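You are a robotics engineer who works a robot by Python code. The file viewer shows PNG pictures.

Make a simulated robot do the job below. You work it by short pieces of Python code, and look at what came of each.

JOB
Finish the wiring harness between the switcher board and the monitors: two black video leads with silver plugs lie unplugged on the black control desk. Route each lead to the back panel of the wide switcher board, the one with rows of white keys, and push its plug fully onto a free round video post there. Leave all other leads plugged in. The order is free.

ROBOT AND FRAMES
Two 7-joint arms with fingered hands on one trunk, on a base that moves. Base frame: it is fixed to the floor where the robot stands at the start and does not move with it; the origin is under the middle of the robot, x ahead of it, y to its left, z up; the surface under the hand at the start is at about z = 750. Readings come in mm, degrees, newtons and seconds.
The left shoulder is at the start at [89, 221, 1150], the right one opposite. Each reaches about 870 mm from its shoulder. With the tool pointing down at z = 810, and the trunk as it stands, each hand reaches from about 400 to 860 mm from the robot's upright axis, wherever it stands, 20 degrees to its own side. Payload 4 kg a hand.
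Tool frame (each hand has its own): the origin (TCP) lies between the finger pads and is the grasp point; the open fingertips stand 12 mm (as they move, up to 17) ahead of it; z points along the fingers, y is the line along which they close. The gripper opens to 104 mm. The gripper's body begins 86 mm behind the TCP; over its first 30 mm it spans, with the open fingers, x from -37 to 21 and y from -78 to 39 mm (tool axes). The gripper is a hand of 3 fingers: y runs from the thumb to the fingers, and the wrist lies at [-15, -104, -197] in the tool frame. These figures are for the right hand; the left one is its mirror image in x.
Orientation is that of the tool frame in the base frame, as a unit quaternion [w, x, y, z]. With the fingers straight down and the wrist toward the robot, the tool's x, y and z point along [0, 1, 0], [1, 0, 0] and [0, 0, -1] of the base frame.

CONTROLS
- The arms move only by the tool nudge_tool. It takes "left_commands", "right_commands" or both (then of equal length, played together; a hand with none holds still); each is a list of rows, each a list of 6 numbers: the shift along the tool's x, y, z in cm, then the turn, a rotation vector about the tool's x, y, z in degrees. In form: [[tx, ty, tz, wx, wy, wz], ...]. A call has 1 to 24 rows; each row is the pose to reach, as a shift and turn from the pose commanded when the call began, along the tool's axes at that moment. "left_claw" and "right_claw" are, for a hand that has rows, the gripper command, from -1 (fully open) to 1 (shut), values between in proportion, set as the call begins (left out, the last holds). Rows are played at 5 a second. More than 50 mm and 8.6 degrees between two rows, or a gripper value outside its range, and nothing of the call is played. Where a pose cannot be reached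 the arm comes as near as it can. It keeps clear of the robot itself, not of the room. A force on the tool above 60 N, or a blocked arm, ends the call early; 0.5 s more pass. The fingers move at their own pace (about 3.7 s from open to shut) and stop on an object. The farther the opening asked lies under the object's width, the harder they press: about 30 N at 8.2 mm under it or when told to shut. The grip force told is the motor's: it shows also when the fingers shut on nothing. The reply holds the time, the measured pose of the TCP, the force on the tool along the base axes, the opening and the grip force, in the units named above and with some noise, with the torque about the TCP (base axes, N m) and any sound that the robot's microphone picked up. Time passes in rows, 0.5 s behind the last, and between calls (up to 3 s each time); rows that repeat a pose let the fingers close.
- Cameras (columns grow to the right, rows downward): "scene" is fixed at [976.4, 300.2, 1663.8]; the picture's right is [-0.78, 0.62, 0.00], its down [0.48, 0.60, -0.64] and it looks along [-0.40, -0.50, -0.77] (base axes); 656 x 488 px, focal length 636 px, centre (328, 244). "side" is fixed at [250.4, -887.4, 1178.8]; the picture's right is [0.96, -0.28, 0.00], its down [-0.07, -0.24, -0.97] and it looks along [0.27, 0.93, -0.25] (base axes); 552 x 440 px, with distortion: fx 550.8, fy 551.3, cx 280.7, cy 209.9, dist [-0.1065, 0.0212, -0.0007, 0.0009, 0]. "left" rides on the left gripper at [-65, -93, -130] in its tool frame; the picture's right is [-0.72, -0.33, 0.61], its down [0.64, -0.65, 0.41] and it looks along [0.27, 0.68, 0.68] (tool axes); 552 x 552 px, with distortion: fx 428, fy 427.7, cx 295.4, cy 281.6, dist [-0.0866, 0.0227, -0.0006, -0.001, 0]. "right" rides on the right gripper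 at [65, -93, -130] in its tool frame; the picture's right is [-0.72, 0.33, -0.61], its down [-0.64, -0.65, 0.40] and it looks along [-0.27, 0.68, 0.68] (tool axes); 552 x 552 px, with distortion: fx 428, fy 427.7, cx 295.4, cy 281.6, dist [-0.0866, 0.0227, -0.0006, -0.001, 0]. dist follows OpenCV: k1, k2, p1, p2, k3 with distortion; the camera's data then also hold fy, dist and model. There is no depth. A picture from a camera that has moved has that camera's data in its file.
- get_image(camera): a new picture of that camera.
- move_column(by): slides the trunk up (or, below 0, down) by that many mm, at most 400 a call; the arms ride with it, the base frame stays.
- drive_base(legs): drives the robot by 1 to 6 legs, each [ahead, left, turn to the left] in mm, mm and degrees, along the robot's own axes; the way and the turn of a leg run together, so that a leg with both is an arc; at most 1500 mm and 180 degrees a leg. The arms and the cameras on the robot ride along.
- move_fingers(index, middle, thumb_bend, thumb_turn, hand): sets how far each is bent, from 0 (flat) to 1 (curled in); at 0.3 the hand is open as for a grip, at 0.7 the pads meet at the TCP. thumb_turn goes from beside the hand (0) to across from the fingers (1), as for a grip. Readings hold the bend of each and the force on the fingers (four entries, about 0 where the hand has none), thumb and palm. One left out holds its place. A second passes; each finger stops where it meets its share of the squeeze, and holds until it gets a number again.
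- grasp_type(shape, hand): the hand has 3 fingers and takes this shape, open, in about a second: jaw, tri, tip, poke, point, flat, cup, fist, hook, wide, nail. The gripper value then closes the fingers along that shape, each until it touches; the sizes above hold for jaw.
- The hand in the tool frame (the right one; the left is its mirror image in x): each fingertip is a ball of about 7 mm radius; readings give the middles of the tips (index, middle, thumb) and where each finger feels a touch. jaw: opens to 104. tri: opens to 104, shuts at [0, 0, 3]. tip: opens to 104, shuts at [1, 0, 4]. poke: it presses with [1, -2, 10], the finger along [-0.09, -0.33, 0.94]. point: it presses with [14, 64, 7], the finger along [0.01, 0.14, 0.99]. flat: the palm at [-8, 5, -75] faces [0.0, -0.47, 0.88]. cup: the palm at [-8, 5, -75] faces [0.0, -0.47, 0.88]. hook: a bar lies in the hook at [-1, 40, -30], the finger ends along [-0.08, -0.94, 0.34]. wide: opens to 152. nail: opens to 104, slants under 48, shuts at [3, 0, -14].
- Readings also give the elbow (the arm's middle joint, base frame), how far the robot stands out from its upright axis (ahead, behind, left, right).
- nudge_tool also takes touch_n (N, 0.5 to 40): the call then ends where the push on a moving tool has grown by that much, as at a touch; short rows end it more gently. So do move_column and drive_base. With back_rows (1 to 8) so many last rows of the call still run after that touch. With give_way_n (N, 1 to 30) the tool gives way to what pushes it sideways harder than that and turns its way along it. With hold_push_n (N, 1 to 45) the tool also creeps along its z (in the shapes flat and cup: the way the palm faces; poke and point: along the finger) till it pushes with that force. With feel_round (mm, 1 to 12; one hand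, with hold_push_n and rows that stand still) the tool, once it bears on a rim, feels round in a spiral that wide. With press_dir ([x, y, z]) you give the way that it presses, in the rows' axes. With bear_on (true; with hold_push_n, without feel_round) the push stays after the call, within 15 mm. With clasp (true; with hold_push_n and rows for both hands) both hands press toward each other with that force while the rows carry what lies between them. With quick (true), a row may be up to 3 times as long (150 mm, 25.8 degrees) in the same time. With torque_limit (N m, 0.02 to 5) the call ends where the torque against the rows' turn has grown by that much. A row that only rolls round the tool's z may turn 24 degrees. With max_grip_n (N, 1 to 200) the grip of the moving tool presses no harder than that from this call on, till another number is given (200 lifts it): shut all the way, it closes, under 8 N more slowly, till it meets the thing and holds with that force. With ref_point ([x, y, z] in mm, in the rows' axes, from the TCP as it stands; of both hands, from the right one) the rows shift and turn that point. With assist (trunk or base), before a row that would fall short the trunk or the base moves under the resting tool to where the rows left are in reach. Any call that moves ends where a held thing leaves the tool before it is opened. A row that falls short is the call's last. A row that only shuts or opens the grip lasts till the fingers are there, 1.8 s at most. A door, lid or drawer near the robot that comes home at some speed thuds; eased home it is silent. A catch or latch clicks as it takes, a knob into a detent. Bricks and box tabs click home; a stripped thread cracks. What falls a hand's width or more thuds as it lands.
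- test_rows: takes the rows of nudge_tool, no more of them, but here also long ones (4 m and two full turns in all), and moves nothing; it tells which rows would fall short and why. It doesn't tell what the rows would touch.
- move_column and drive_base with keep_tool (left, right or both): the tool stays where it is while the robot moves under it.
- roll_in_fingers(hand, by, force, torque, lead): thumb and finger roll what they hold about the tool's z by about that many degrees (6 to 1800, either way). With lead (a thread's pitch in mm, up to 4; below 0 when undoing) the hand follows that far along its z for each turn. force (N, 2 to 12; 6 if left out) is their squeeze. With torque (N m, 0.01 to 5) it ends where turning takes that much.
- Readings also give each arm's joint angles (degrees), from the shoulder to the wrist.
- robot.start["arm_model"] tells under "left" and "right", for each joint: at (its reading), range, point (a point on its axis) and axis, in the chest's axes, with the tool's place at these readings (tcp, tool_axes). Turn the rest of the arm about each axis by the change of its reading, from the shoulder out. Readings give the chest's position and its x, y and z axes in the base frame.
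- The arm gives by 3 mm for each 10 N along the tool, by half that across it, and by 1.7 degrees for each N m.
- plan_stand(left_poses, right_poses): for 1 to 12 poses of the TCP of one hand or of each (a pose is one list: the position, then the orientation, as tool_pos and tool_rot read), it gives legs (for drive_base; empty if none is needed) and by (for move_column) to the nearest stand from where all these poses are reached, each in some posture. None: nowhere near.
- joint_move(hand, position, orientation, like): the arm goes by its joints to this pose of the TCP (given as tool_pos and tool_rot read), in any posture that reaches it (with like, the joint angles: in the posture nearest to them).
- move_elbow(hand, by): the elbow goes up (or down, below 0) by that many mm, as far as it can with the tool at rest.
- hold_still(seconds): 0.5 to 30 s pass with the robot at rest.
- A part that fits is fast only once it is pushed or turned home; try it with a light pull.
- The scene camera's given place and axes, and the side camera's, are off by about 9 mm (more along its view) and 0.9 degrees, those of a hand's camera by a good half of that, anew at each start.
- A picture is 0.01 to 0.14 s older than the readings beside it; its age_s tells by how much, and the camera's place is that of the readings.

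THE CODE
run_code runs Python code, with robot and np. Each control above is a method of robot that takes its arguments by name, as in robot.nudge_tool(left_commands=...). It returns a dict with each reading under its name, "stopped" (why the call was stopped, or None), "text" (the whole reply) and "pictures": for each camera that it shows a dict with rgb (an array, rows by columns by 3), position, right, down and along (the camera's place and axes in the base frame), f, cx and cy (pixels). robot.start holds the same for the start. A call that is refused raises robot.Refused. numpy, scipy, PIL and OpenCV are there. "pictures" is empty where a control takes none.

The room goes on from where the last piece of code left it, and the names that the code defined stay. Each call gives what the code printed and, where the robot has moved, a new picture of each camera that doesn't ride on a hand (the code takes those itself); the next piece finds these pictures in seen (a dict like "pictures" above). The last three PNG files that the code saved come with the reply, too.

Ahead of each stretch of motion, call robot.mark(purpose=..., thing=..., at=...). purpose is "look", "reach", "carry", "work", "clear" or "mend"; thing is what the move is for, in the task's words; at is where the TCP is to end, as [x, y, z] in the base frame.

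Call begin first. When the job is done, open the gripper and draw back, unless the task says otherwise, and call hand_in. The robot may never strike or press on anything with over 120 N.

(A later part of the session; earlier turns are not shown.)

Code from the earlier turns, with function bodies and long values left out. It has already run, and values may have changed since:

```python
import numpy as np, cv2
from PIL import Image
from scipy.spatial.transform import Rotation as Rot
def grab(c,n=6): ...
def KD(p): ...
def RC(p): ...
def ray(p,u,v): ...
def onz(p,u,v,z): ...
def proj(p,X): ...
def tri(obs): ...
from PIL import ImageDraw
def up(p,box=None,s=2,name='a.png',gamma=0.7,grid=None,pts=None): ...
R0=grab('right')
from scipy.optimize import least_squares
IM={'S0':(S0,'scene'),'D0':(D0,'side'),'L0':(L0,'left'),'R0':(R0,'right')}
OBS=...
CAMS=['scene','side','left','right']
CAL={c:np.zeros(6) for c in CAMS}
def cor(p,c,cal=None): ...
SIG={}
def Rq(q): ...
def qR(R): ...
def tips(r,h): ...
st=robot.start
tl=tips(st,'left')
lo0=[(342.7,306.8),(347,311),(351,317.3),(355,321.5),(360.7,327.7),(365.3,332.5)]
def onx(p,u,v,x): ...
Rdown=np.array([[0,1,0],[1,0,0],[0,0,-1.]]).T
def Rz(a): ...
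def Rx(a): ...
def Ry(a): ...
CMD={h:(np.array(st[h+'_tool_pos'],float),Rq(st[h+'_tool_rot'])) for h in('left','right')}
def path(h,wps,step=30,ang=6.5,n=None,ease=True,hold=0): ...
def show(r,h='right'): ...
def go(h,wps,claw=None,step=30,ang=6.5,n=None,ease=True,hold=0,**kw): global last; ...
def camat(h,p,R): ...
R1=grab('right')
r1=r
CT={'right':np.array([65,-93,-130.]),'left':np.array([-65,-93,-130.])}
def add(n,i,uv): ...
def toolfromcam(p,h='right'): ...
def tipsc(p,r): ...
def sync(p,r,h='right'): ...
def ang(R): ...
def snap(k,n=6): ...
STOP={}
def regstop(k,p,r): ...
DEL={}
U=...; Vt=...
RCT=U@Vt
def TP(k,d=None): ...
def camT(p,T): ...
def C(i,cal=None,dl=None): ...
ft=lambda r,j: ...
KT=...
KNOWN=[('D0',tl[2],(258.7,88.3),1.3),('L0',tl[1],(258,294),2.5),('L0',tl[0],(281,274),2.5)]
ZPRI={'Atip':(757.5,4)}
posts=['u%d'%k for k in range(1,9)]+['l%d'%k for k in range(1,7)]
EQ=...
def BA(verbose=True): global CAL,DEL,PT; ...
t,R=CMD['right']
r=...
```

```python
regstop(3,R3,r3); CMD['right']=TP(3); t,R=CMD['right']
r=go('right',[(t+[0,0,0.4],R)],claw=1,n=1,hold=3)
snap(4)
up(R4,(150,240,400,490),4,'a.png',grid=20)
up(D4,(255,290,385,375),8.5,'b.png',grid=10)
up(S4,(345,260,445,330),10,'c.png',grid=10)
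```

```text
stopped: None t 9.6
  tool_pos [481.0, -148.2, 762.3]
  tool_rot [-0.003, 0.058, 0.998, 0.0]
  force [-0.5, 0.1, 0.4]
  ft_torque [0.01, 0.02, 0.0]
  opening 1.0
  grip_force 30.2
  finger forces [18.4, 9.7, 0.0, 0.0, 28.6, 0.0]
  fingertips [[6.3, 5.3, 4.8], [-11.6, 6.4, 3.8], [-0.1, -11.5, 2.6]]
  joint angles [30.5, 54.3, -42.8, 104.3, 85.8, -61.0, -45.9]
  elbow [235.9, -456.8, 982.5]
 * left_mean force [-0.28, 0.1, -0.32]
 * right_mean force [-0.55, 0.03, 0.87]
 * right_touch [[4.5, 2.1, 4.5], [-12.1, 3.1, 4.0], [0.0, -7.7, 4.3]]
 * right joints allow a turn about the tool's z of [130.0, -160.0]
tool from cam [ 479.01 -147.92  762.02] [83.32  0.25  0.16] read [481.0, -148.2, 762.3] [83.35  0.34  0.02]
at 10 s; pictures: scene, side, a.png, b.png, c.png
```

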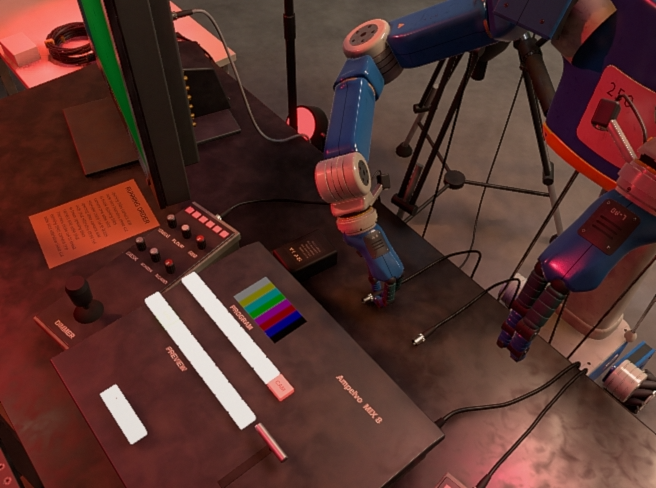

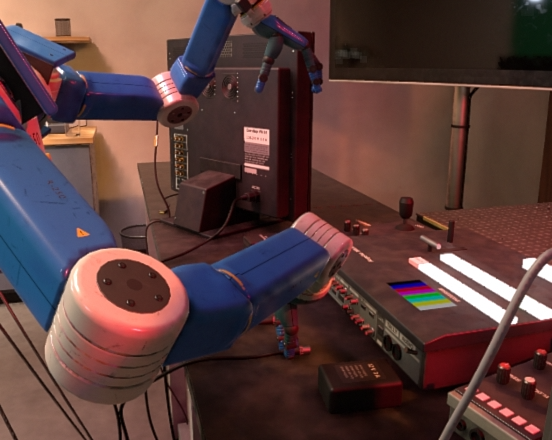

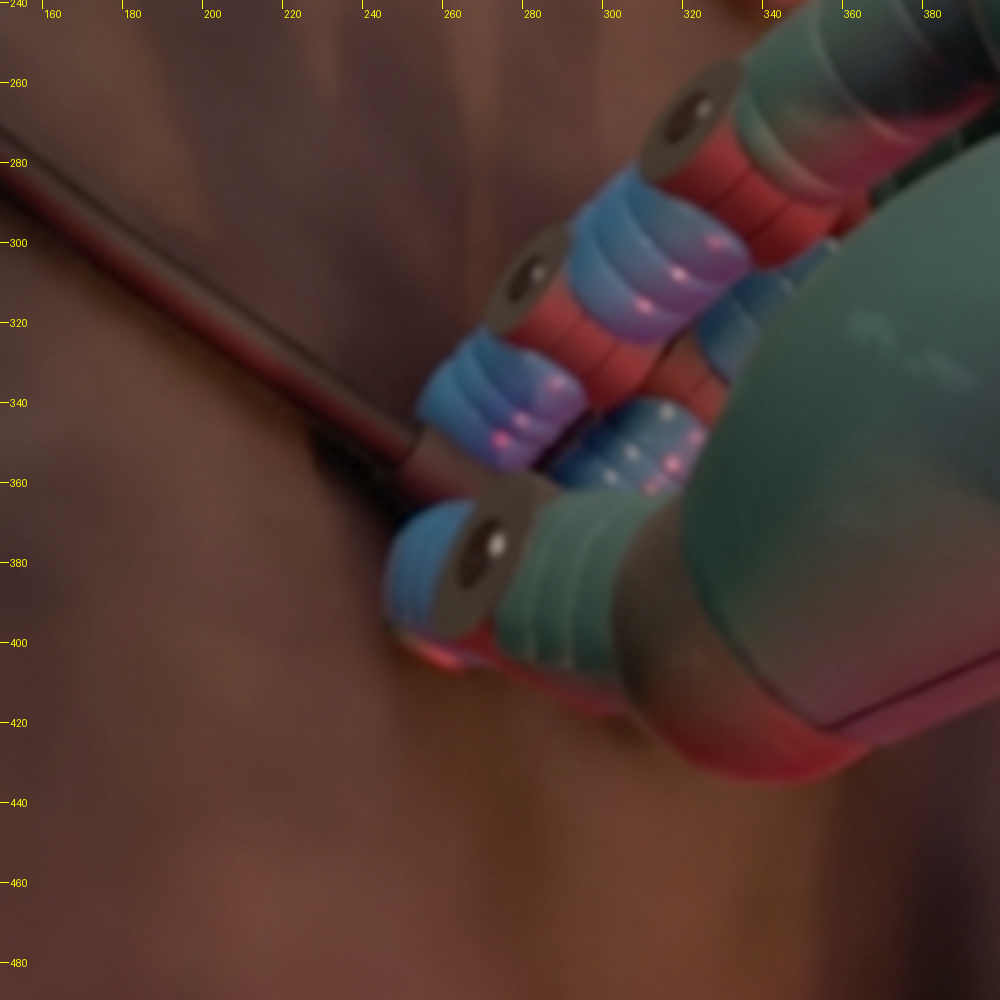

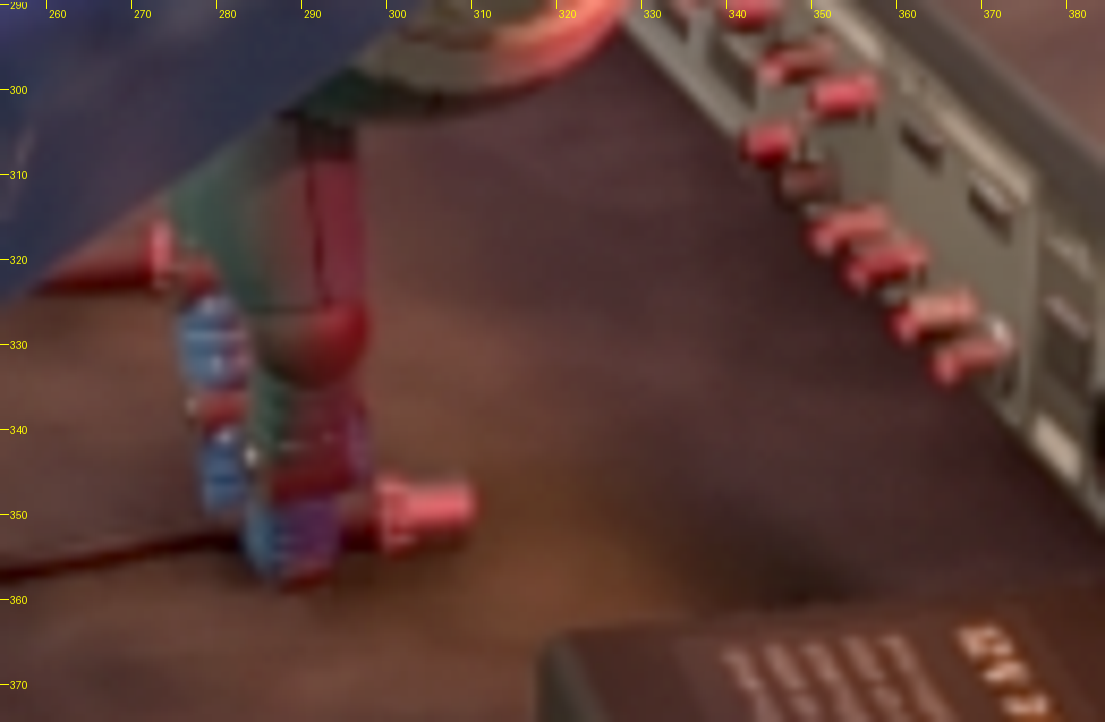

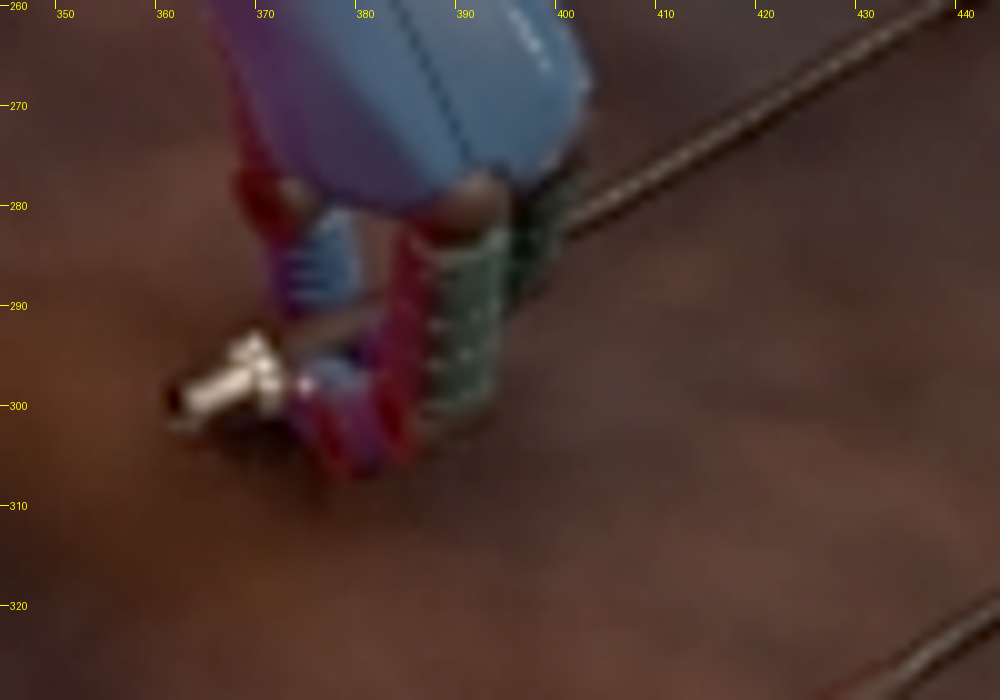

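```python
regstop(4,R4,r4)
robot.mark(purpose='carry',thing='first black video lead plug',at=[557,-82,800])
t,R=CMD['right']
r=go('right',[(t+[3,2,16],R),((557.3,-82,800.2),Rz(90)@Rdown)],step=13)
snap(5)
up(R5,None,2,'a.png',grid=50)
up(D5,(305,265,385,345),13,'b.png',grid=10)
up(S5,(320,295,420,365),10,'c.png',grid=10)
```

```text
stopped: None t 12.4
  tool_pos [557.2, -81.0, 801.0]
  tool_rot [0.001, -0.003, 1.0, -0.003]
  force [-0.2, 0.2, -0.1]
  ft_torque [-0.03, 0.02, 0.01]
  opening 1.0
  grip_force 30.2
  finger forces [18.0, 10.0, 0.0, 0.1, 28.3, 0.0]
  fingertips [[6.3, 5.3, 4.8], [-11.6, 6.4, 3.8], [-0.1, -11.5, 2.6]]
  joint angles [46.5, 40.9, -45.7, 86.6, 88.3, -69.5, -51.3]
  elbow [317.5, -384.8, 992.4]
 * right_touch [[4.3, 2.0, 4.9], [-11.7, 2.8, 4.1], [0.1, -8.0, 4.5]]
 * right joints allow a turn about the tool's z of [130.0, -130.0]
tool from cam [556.46 -80.9  799.29] [90.42 -0.06 -0.3 ] read [557.2, -81.0, 801.0] [90.34 -0.12 -0.34]
at 12 s; pictures: scene, side, a.png, b.png, c.png
```

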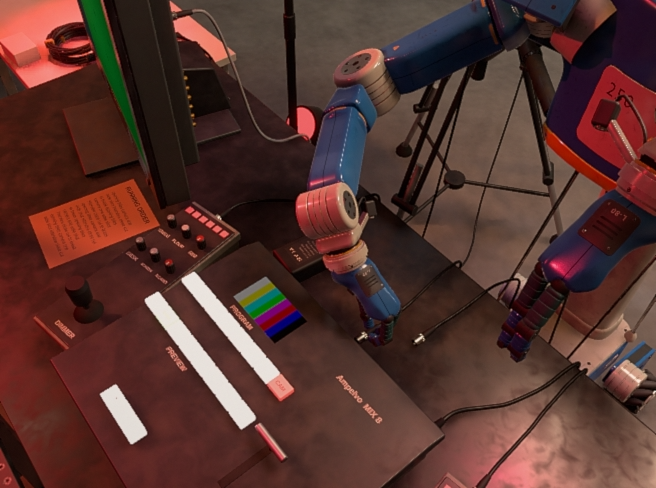

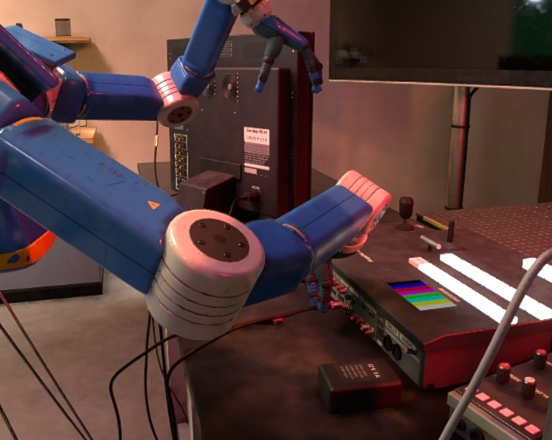

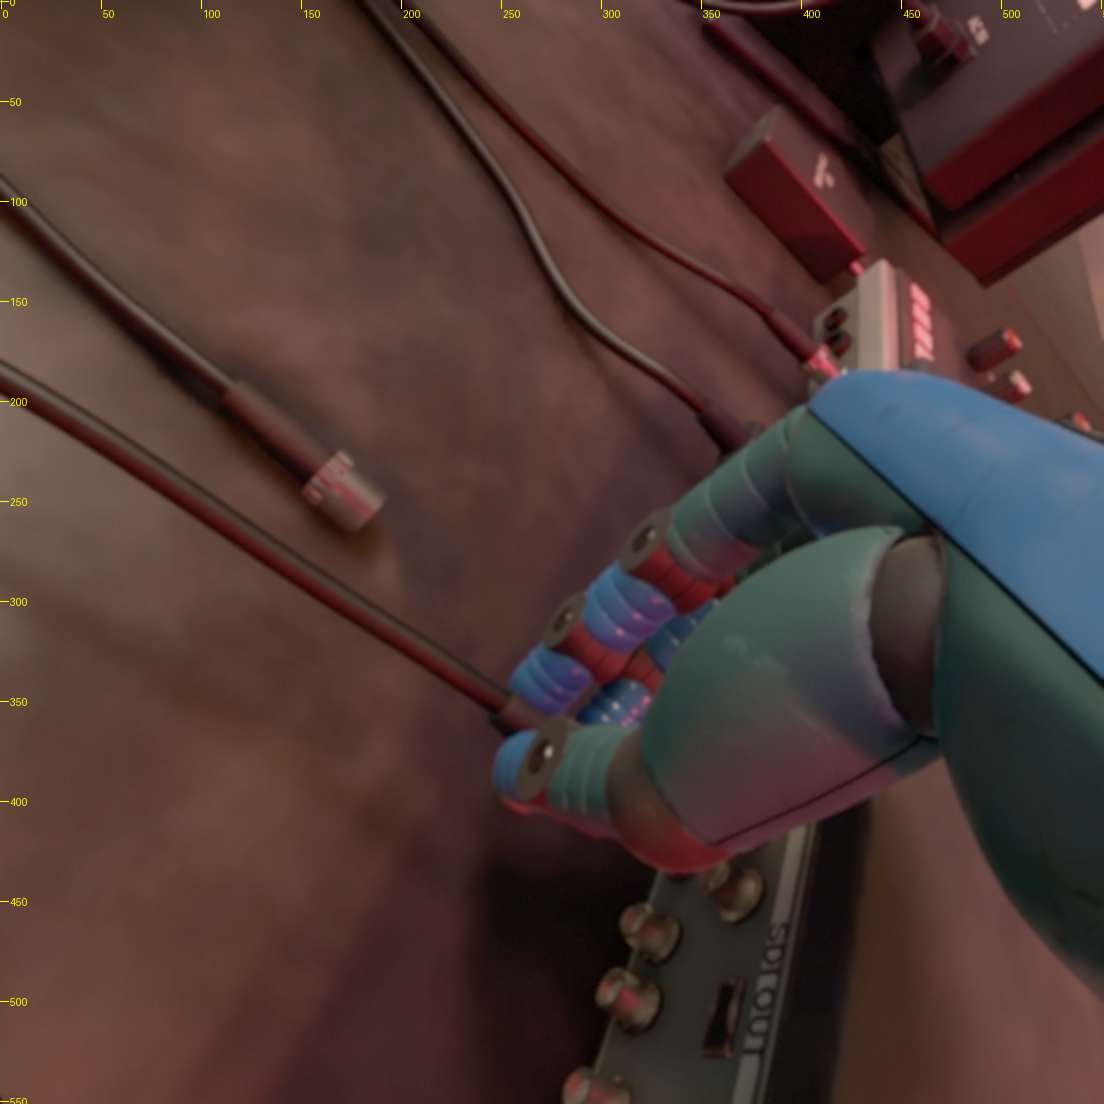

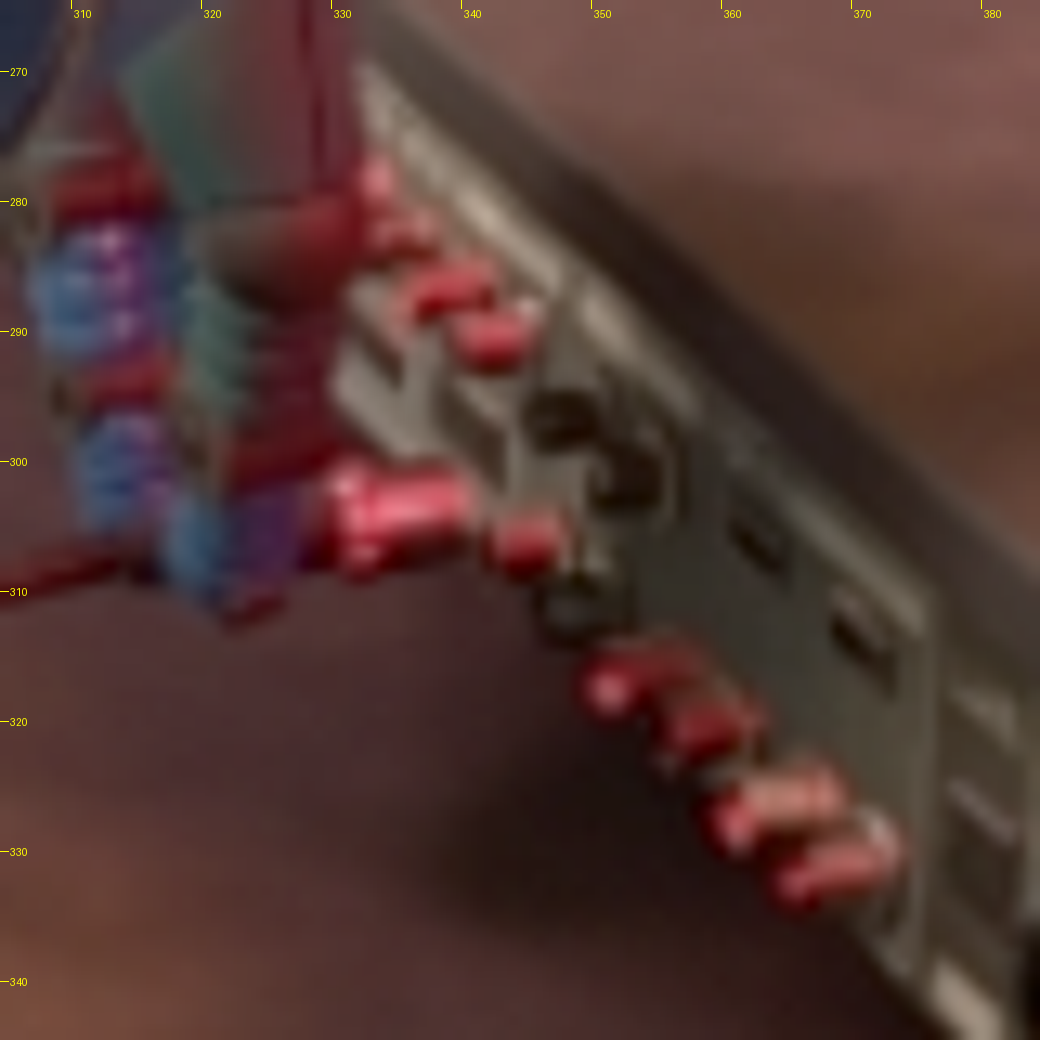

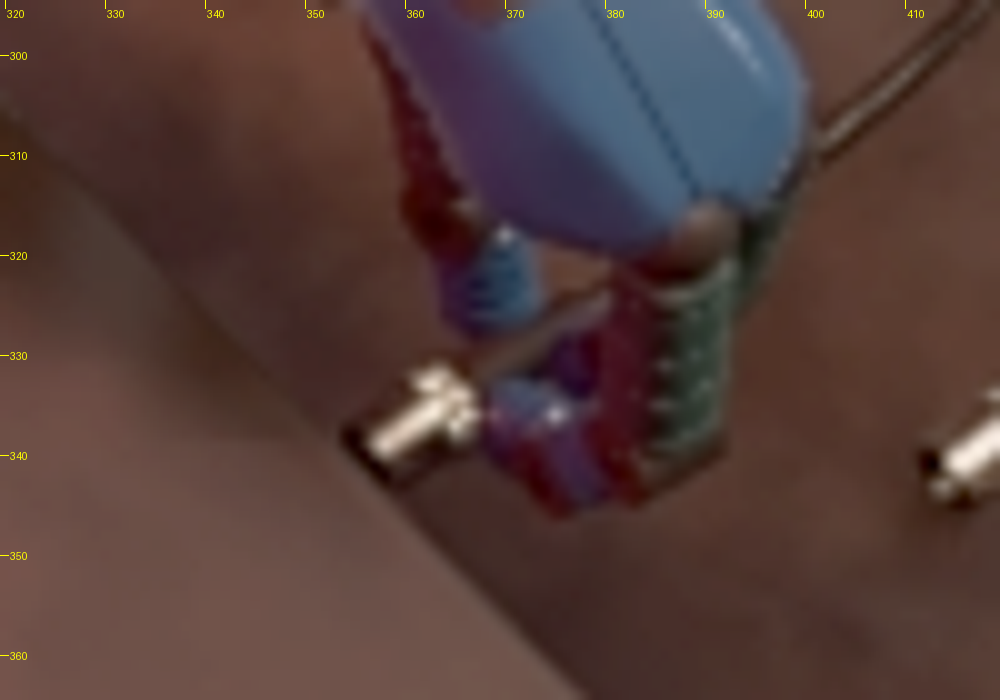

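```python
regstop(5,R5,r5)
def circ(c,rad,n=24):
    a=np.linspace(0,2*np.pi,n,endpoint=False); return np.array(c)+np.c_[0*a,rad*np.cos(a),rad*np.sin(a)]
def up2(p,box,s,name,curves,gamma=.6,grid=10):
    up(p,box,s,name,gamma=gamma,grid=grid); im=Image.open(name); d=ImageDraw.Draw(im)
    for c in curves:
        for u,v in c:
            x,y=(u+.5-box[0])*s,(v+.5-box[1])*s; d.ellipse([x-1,y-1,x+1,y+1],fill='lime')
    im.save(name)
def postcurves(i,ns): return [proj(C(i),circ(PT[n]+[dx,0,0],rad)) for n in ns for dx,rad in((0,4.8),(10.4,7))]
up2(R5,(275,410,405,552),8,'a.png',postcurves('R5',['u8','l3','l4','l5']))
up(R5,(275,410,405,552),8,'b.png',gamma=.6,grid=10)
up(R5,(95,175,205,280),10,'c.png',grid=10,pts=proj(C('R5'),[PT[n] for n in('Btip','Bcol','Bend')]))
t,R=TP(5)
for s,d in (((355.8,340.5),(340.6,303.3)),((364,335),(332,304.3))):
    X,e=tri([(C('S5'),*s),(C('D5'),*d)]);print(X,e,R.T@(X-t))
```

```text
[592.71 -83.42 794.62] [0.7, 0.7] [-35.86  -2.68   5.6 ]
[576.56 -83.07 794.91] [1.3, 1.3] [-19.71  -2.23   5.27]
at 12 s; pictures: a.png, b.png, c.png
```

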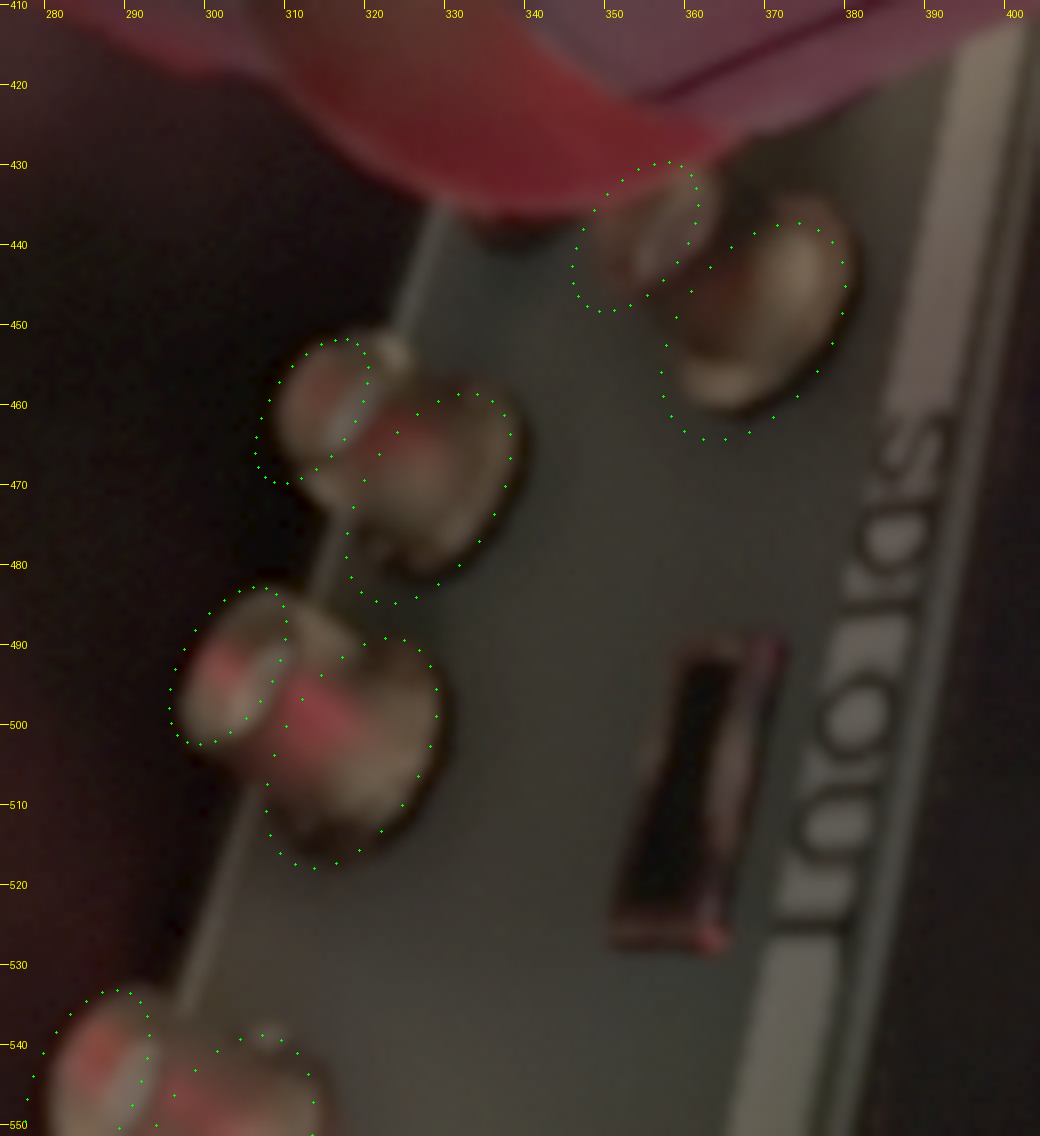

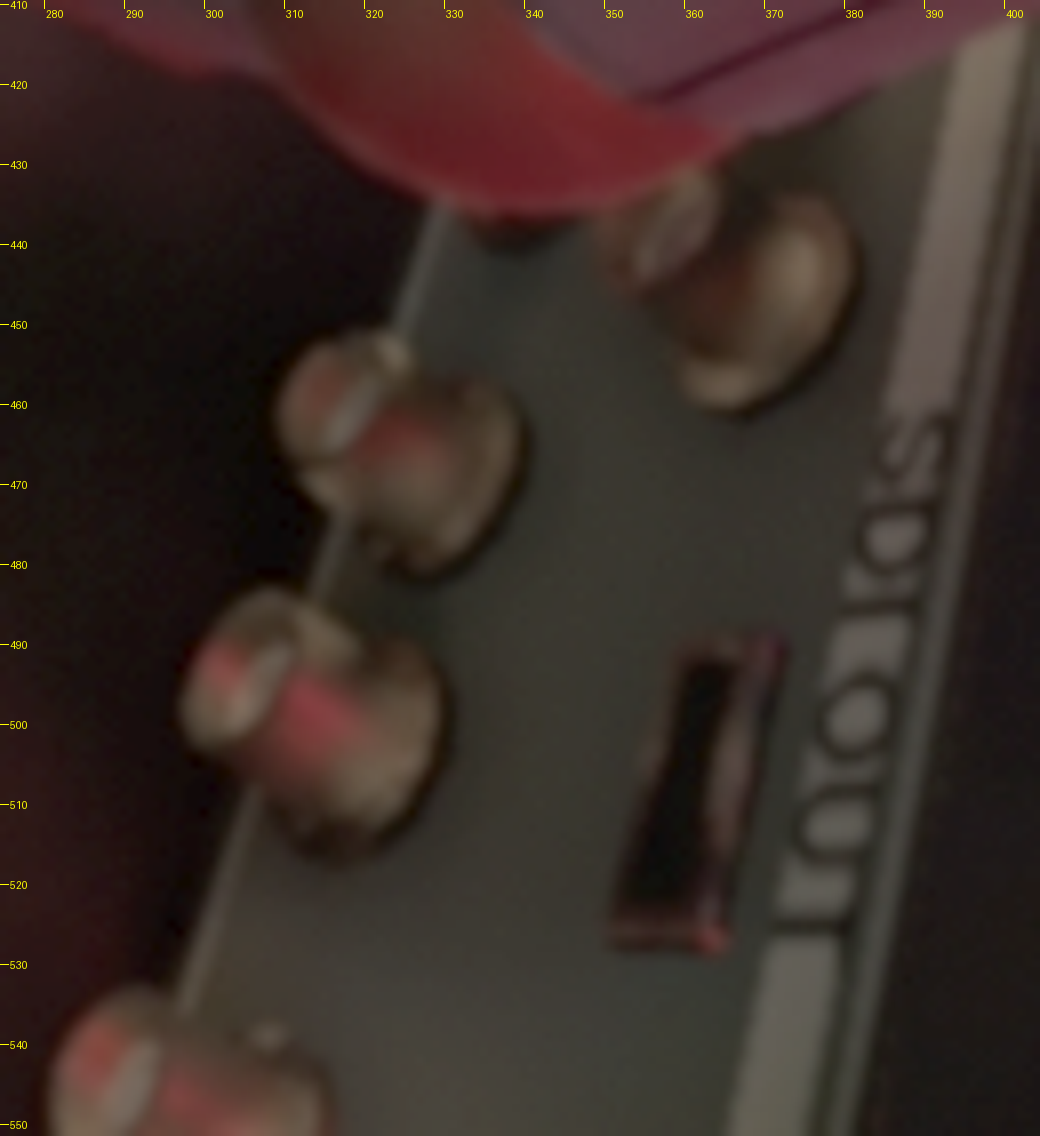

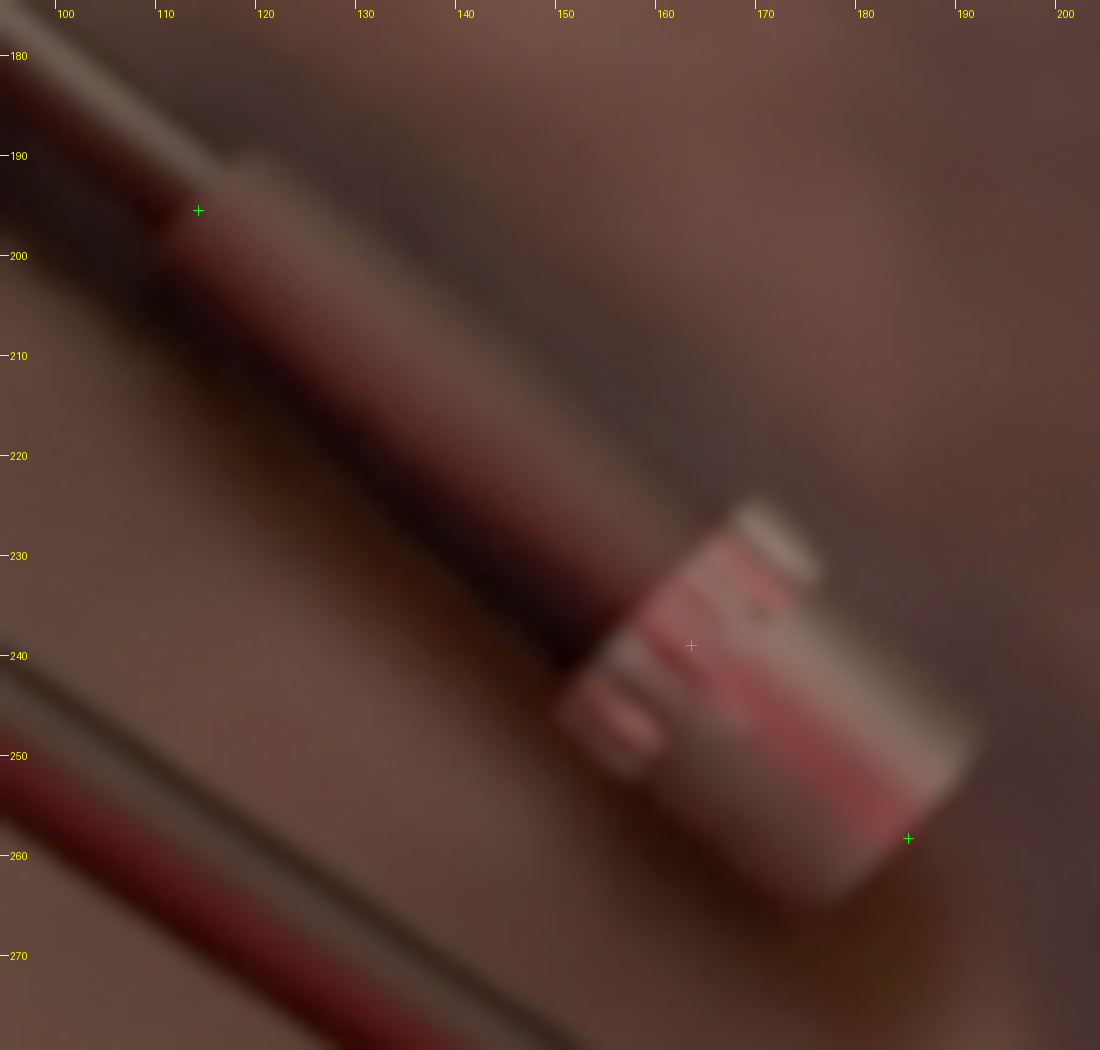

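```python
for n,uv in dict(u8=(355.8,436.3),l3=(315.3,459.2),l4=(303.8,492.7),l5=(287,542.8),Bend=(114.5,195.5),Bcol=(163.2,238.5),Btip=(184.8,256.7)).items(): add(n,'R5',uv)
del OBS['Bcol']['S0'],OBS['Acol']['S0']
BA(False)
t,R=TP(5);print(t,ang(R))
for n in posts+['Btip','Bcol','Bend','gap','cornL','cornR']: print(n,PT[n],R.T@(PT[n]-t))
for s,d in (((355.8,340.5),(340.6,303.3)),((363,335.3),(332,304.3))):
    X,e=tri([(C('S5'),*s),(C('D5'),*d)]);print(X,e,R.T@(X-t))
def plugcurves(i,k,tip,end):
    t,R=TP(k); tip=np.array(tip,float);end=np.array(end,float); a=(end-tip)/np.linalg.norm(end-tip)
    return [proj(C(i),t+circ(tip+a*s,rad)@R.T) for s,rad in((0,7),(15.5,8),(47,4))]
tipT,endT=[-35,-2.6,5.4],[12,-2.6,4.3]
up2(R5,(215,315,305,405),11,'a.png',plugcurves('R5',5,tipT,endT))
up2(D5,(305,285,365,320),18,'b.png',plugcurves('D5',5,tipT,endT)+postcurves('D5',['u8']))
up2(S5,(345,315,395,355),20,'c.png',plugcurves('S5',5,tipT,endT))
```

```text
{'scene': array([ 1.9 , -3.02,  6.  ,  0.72,  0.89, -0.25]), 'side': array([-0.01, -4.66,  4.18, -0.15, -0.06, -0.04]), 'left': array([-2.65, -1.84, -6.07,  0.17, -0.01,  0.26]), 'right': array([ 1.61,  0.73, -9.87,  0.26,  0.64, -0.38])} {0: array([ 0.43, -0.17, -0.36, -0.03,  0.02,  0.05]), 1: array([-0.07, -0.38, -0.72,  0.04, -0.09,  0.05]), 2: array([-0.16,  0.65,  1.22, -0.01, -0.09,  0.05]), 3: array([-0.,  0.,  0., -0.,  0.,  0.]), 4: array([-0., -0.,  0.,  0., -0., -0.]), 5: array([ 0.1 , -0.24, -0.3 ,  0.03,  0.06, -0.09])}
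[556.93 -81.19 799.84] [90.29 -0.03 -0.29]
u1 [610.77  57.03 794.9 ] [-54.54 137.97   4.28]
u2 [610.75  38.42 794.89] [-54.42 119.36   4.38]
u3 [610.74  19.87 794.88] [-54.32 100.8    4.48]
u4 [610.73   0.95 794.88] [-54.21  81.89   4.58]
u5 [610.7  -17.63 794.87] [-54.09  63.31   4.68]
u6 [610.69 -36.3  794.87] [-53.99  44.64   4.77]
u7 [610.7  -63.61 794.87] [-53.85  17.33   4.9 ]
u8 [610.75 -83.61 794.9 ] [-53.8   -2.67   4.98]
l1 [610.73 -50.52 770.1 ] [-53.94  30.55  29.62]
l2 [610.73 -69.52 770.1 ] [-53.84  11.55  29.71]
l3 [610.71 -91.95 770.09] [-53.71 -10.88  29.83]
l4 [ 610.71 -108.91  770.1 ] [-53.62 -27.84  29.9 ]
l5 [ 610.72 -131.91  770.1 ] [-53.52 -50.84  30.03]
l6 [ 610.67 -150.95  770.08] [-53.37 -69.88  30.13]
Btip [502.42 -38.32 757.22] [54.31 43.36 42.38]
Bcol [488.23 -38.27 756.99] [68.5  43.49 42.59]
Bend [456.38 -38.25 757.57] [100.35  43.66  42.  ]
gap [621.04 -50.65 808.02] [-64.27  30.17  -8.31]
cornL [612.17 122.26 835.68] [-56.29 202.98 -36.83]
cornR [ 612.04 -318.38  836.17] [ -53.91 -237.65  -35.11]
[592.35 -83.29 794.95] [0.9, 0.9] [-35.41  -2.25   4.92]
[576.93 -83.3  795.07] [0.7, 0.7] [-19.98  -2.19   4.79]
at 12 s; pictures: a.png, b.png, c.png
```

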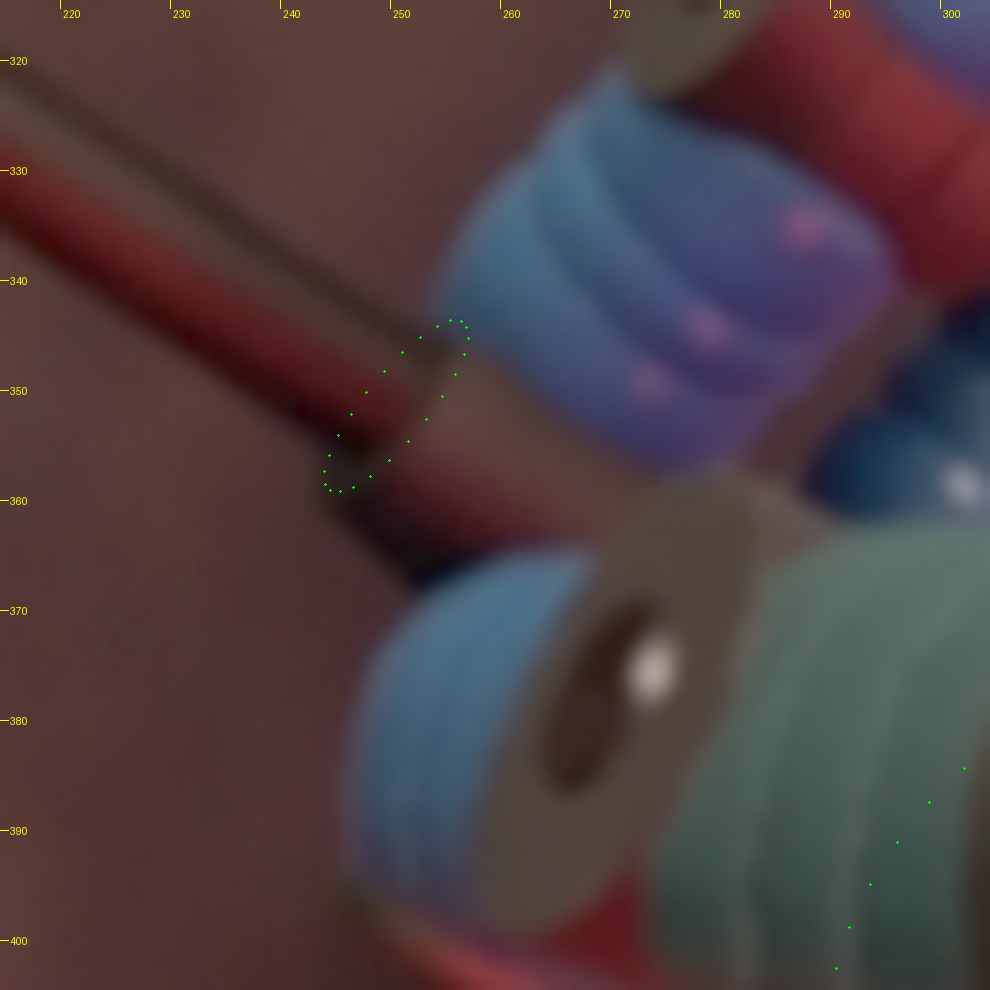

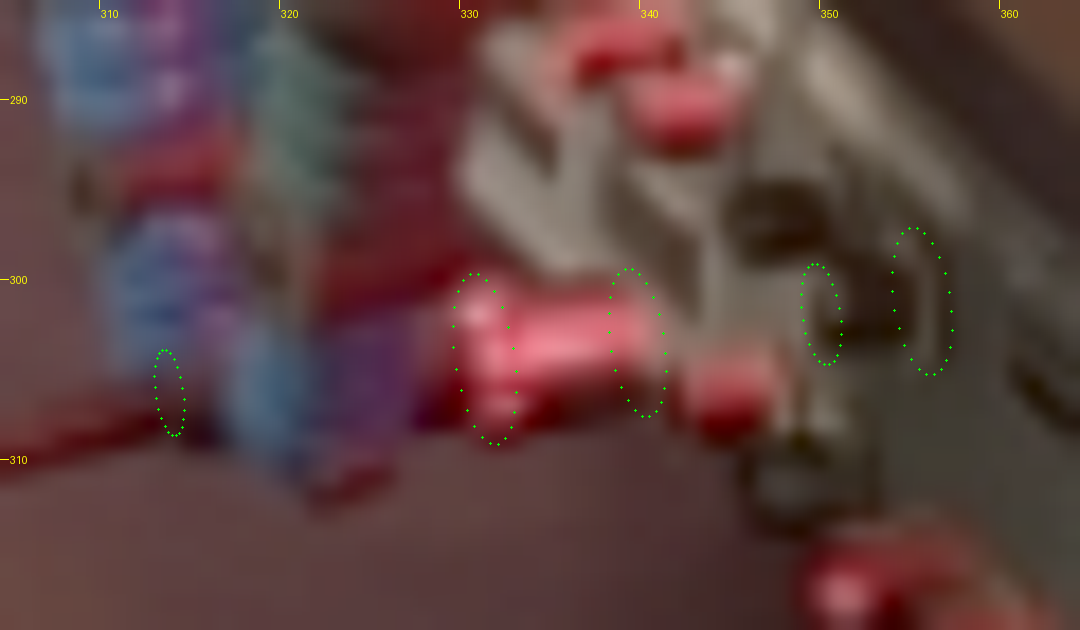

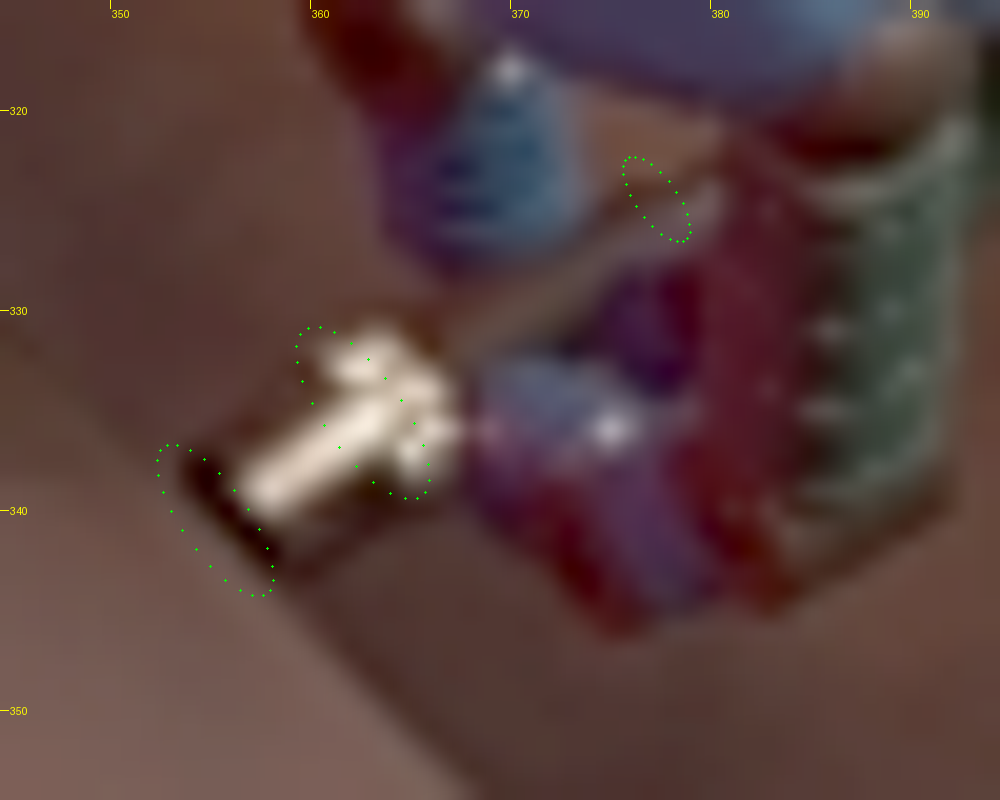

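```python
CMD['right']=TP(5); t,R=CMD['right']
robot.mark(purpose='work',thing='first plug onto a free video post',at=[585,-81,800])
r=go('right',[(t+[29,-0.1,0.2],R)],n=12,ease=False,touch_n=5)
snap(6); regstop(6,R6,r6)
up(R6,(200,300,420,552),4.5,'a.png',gamma=.6,grid=20)
up2(D6,(315,280,375,320),18,'b.png',plugcurves('D6',6,tipT,endT)+postcurves('D6',['u8']))
```

```text
stopped: None t 15.2
  tool_pos [585.5, -81.4, 800.8]
  tool_rot [0.001, -0.003, 1.0, -0.003]
  force [-2.2, 0.3, -0.9]
  ft_torque [-0.02, -0.05, -0.06]
  opening 1.6
  grip_force 29.7
  finger forces [17.5, 10.4, 0.0, 0.0, 29.1, 0.1]
  fingertips [[6.3, 5.3, 4.8], [-9.7, 7.9, 3.1], [-0.1, -11.5, 2.6]]
  joint angles [49.5, 37.9, -45.4, 78.6, 89.5, -70.9, -55.6]
  elbow [332.3, -366.7, 999.8]
 * right_touch [[4.4, 1.6, 4.6], [-9.6, 3.1, 3.6], [0.0, -7.6, 4.4]]
 * right joints allow a turn about the tool's z of [140.0, -110.0]
tool from cam [584.69 -82.31 800.53] [90.34 -0.06 -0.32] read [585.5, -81.4, 800.8] [90.34 -0.12 -0.34]
at 15 s; pictures: scene, side, a.png, b.png
```

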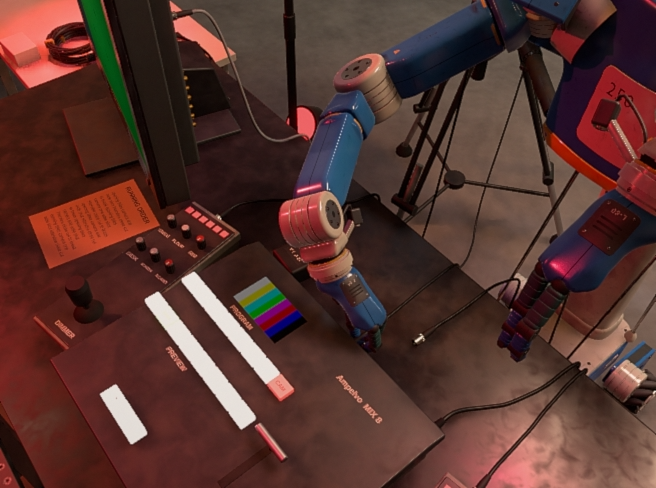

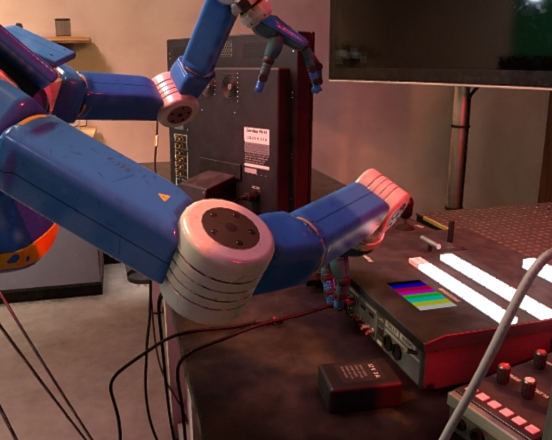

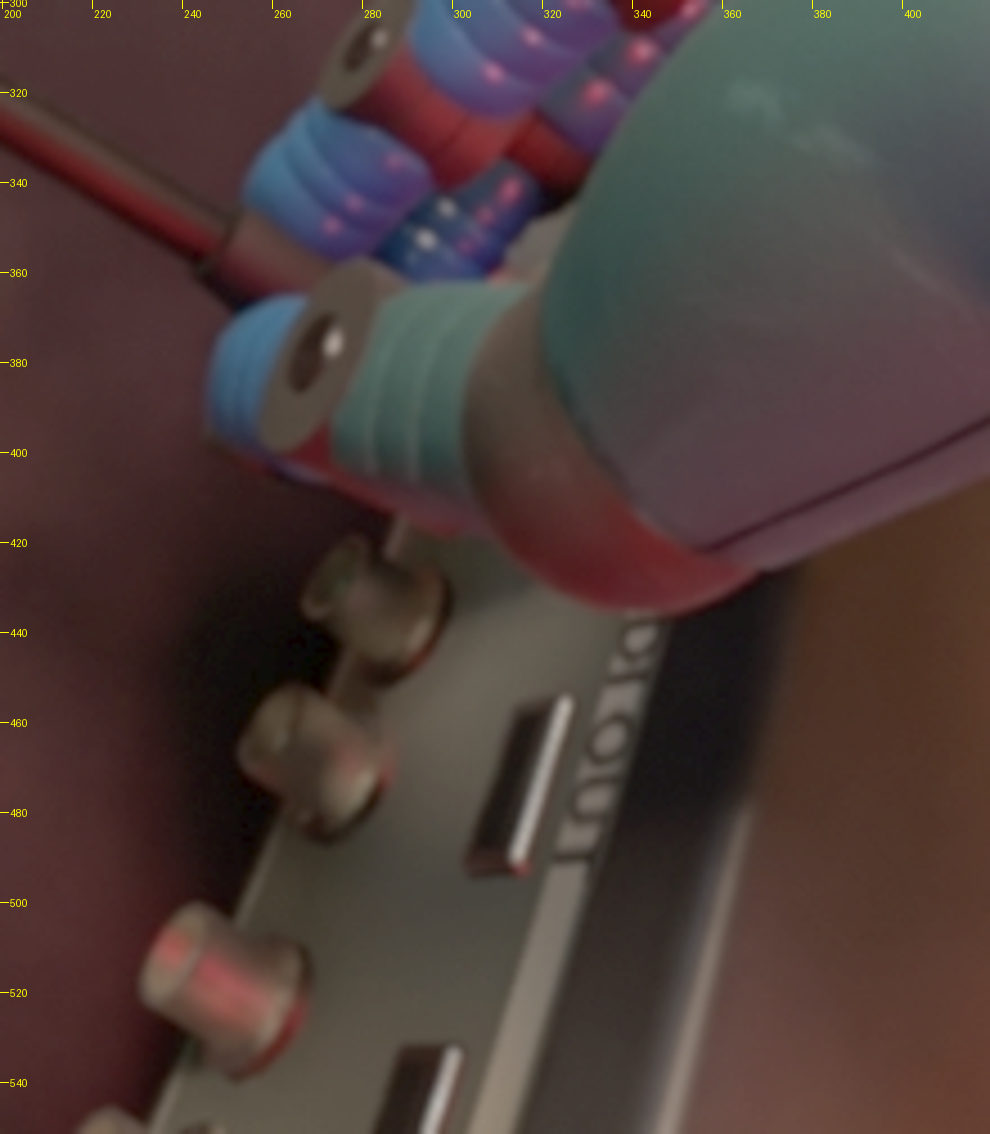

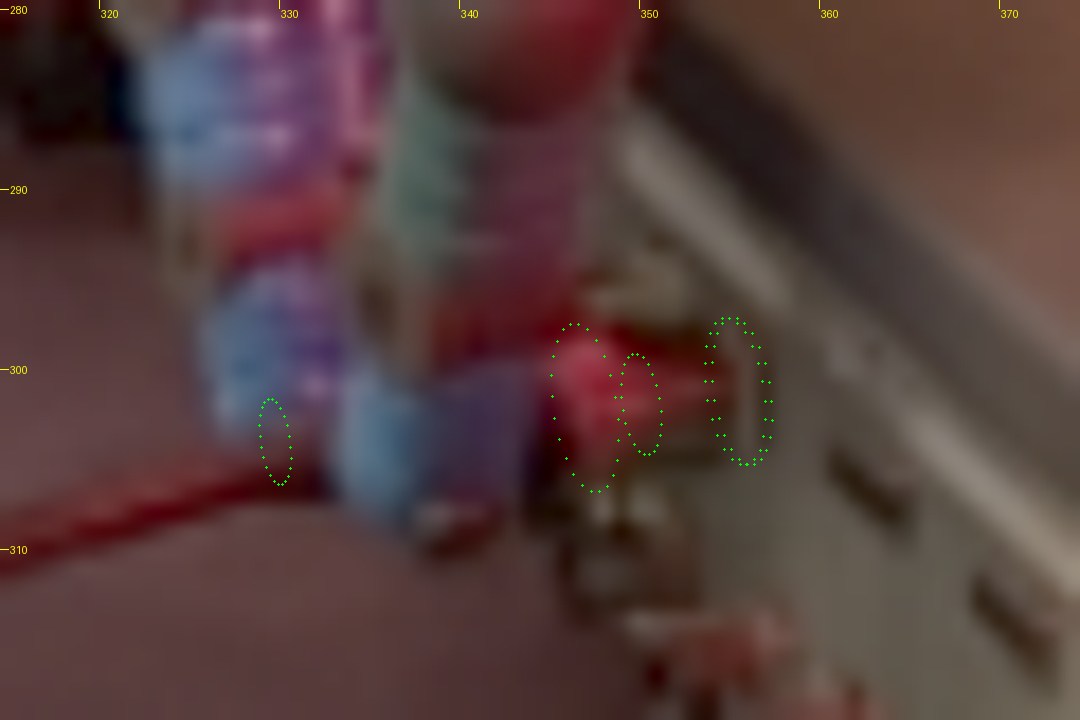

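```python
print([l for l in r['text'].split('\n') if not l.startswith(('left','right'))])
t,R=CMD['right']
r=go('right',[(t+[4,0,0],R)],n=6,ease=False,touch_n=14,hold=2)
print([l for l in r['text'].split('\n') if not l.startswith(('left','right'))])
snap(7); regstop(7,R7,r7)
up(R7,(200,300,420,552),4.5,'a.png',gamma=.6,grid=20)
up(D7,(315,280,375,320),18,'b.png',gamma=.6,grid=10)
```

```text
['time_s: 15.2', 'trunk travel left (down, up): [-552.0, 388.0]', 'robot x, y, heading: [-0.5, -3.0, 0.1]', 'stands out: [652.0, 304.0, 459.0, 447.0]', 'chest position: [4.5, -0.3, 1136.4]', 'chest axes: [[1.0, 0.0, -0.0027], [0.0, 1.0, 0.0], [0.0027, 0.0, 1.0]]']
stopped: None t 17.1
  tool_pos [589.7, -81.5, 800.3]
  tool_rot [0.001, -0.003, 1.0, -0.003]
  force [-3.9, -0.6, -0.7]
  ft_torque [0.0, 0.0, 0.0]
  opening 1.5
  grip_force 29.8
  finger forces [17.4, 11.1, 0.0, 0.0, 28.9, 0.0]
  fingertips [[6.3, 5.3, 4.8], [-8.1, 7.0, 3.6], [-0.1, -11.5, 2.6]]
  joint angles [49.9, 37.5, -45.4, 77.4, 89.6, -71.0, -56.2]
  elbow [335.5, -364.4, 997.8]
 * left_mean force [-0.11, 0.28, -0.31]
 * right_mean force [-3.76, -0.79, -0.48]
 * right_touch [[4.5, 2.5, 5.1], [-8.6, 2.5, 4.0], [-0.7, -8.0, 3.5]]
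 * right joints allow a turn about the tool's z of [140.0, -110.0]
['time_s: 17.1', 'trunk travel left (down, up): [-552.0, 388.0]', 'robot x, y, heading: [-0.5, -3.0, 0.1]', 'stands out: [655.0, 304.0, 459.0, 444.0]', 'chest position: [3.0, -1.8, 1137.8]', 'chest axes: [[1.0, 0.0, -0.0023], [0.0, 1.0, 0.0002], [0.0023, -0.0002, 1.0]]']
tool from cam [587.37 -82.   799.12] [90.37 -0.12 -0.32] read [589.7, -81.5, 800.3] [90.34 -0.12 -0.34]
at 17 s; pictures: scene, side, a.png, b.png
```

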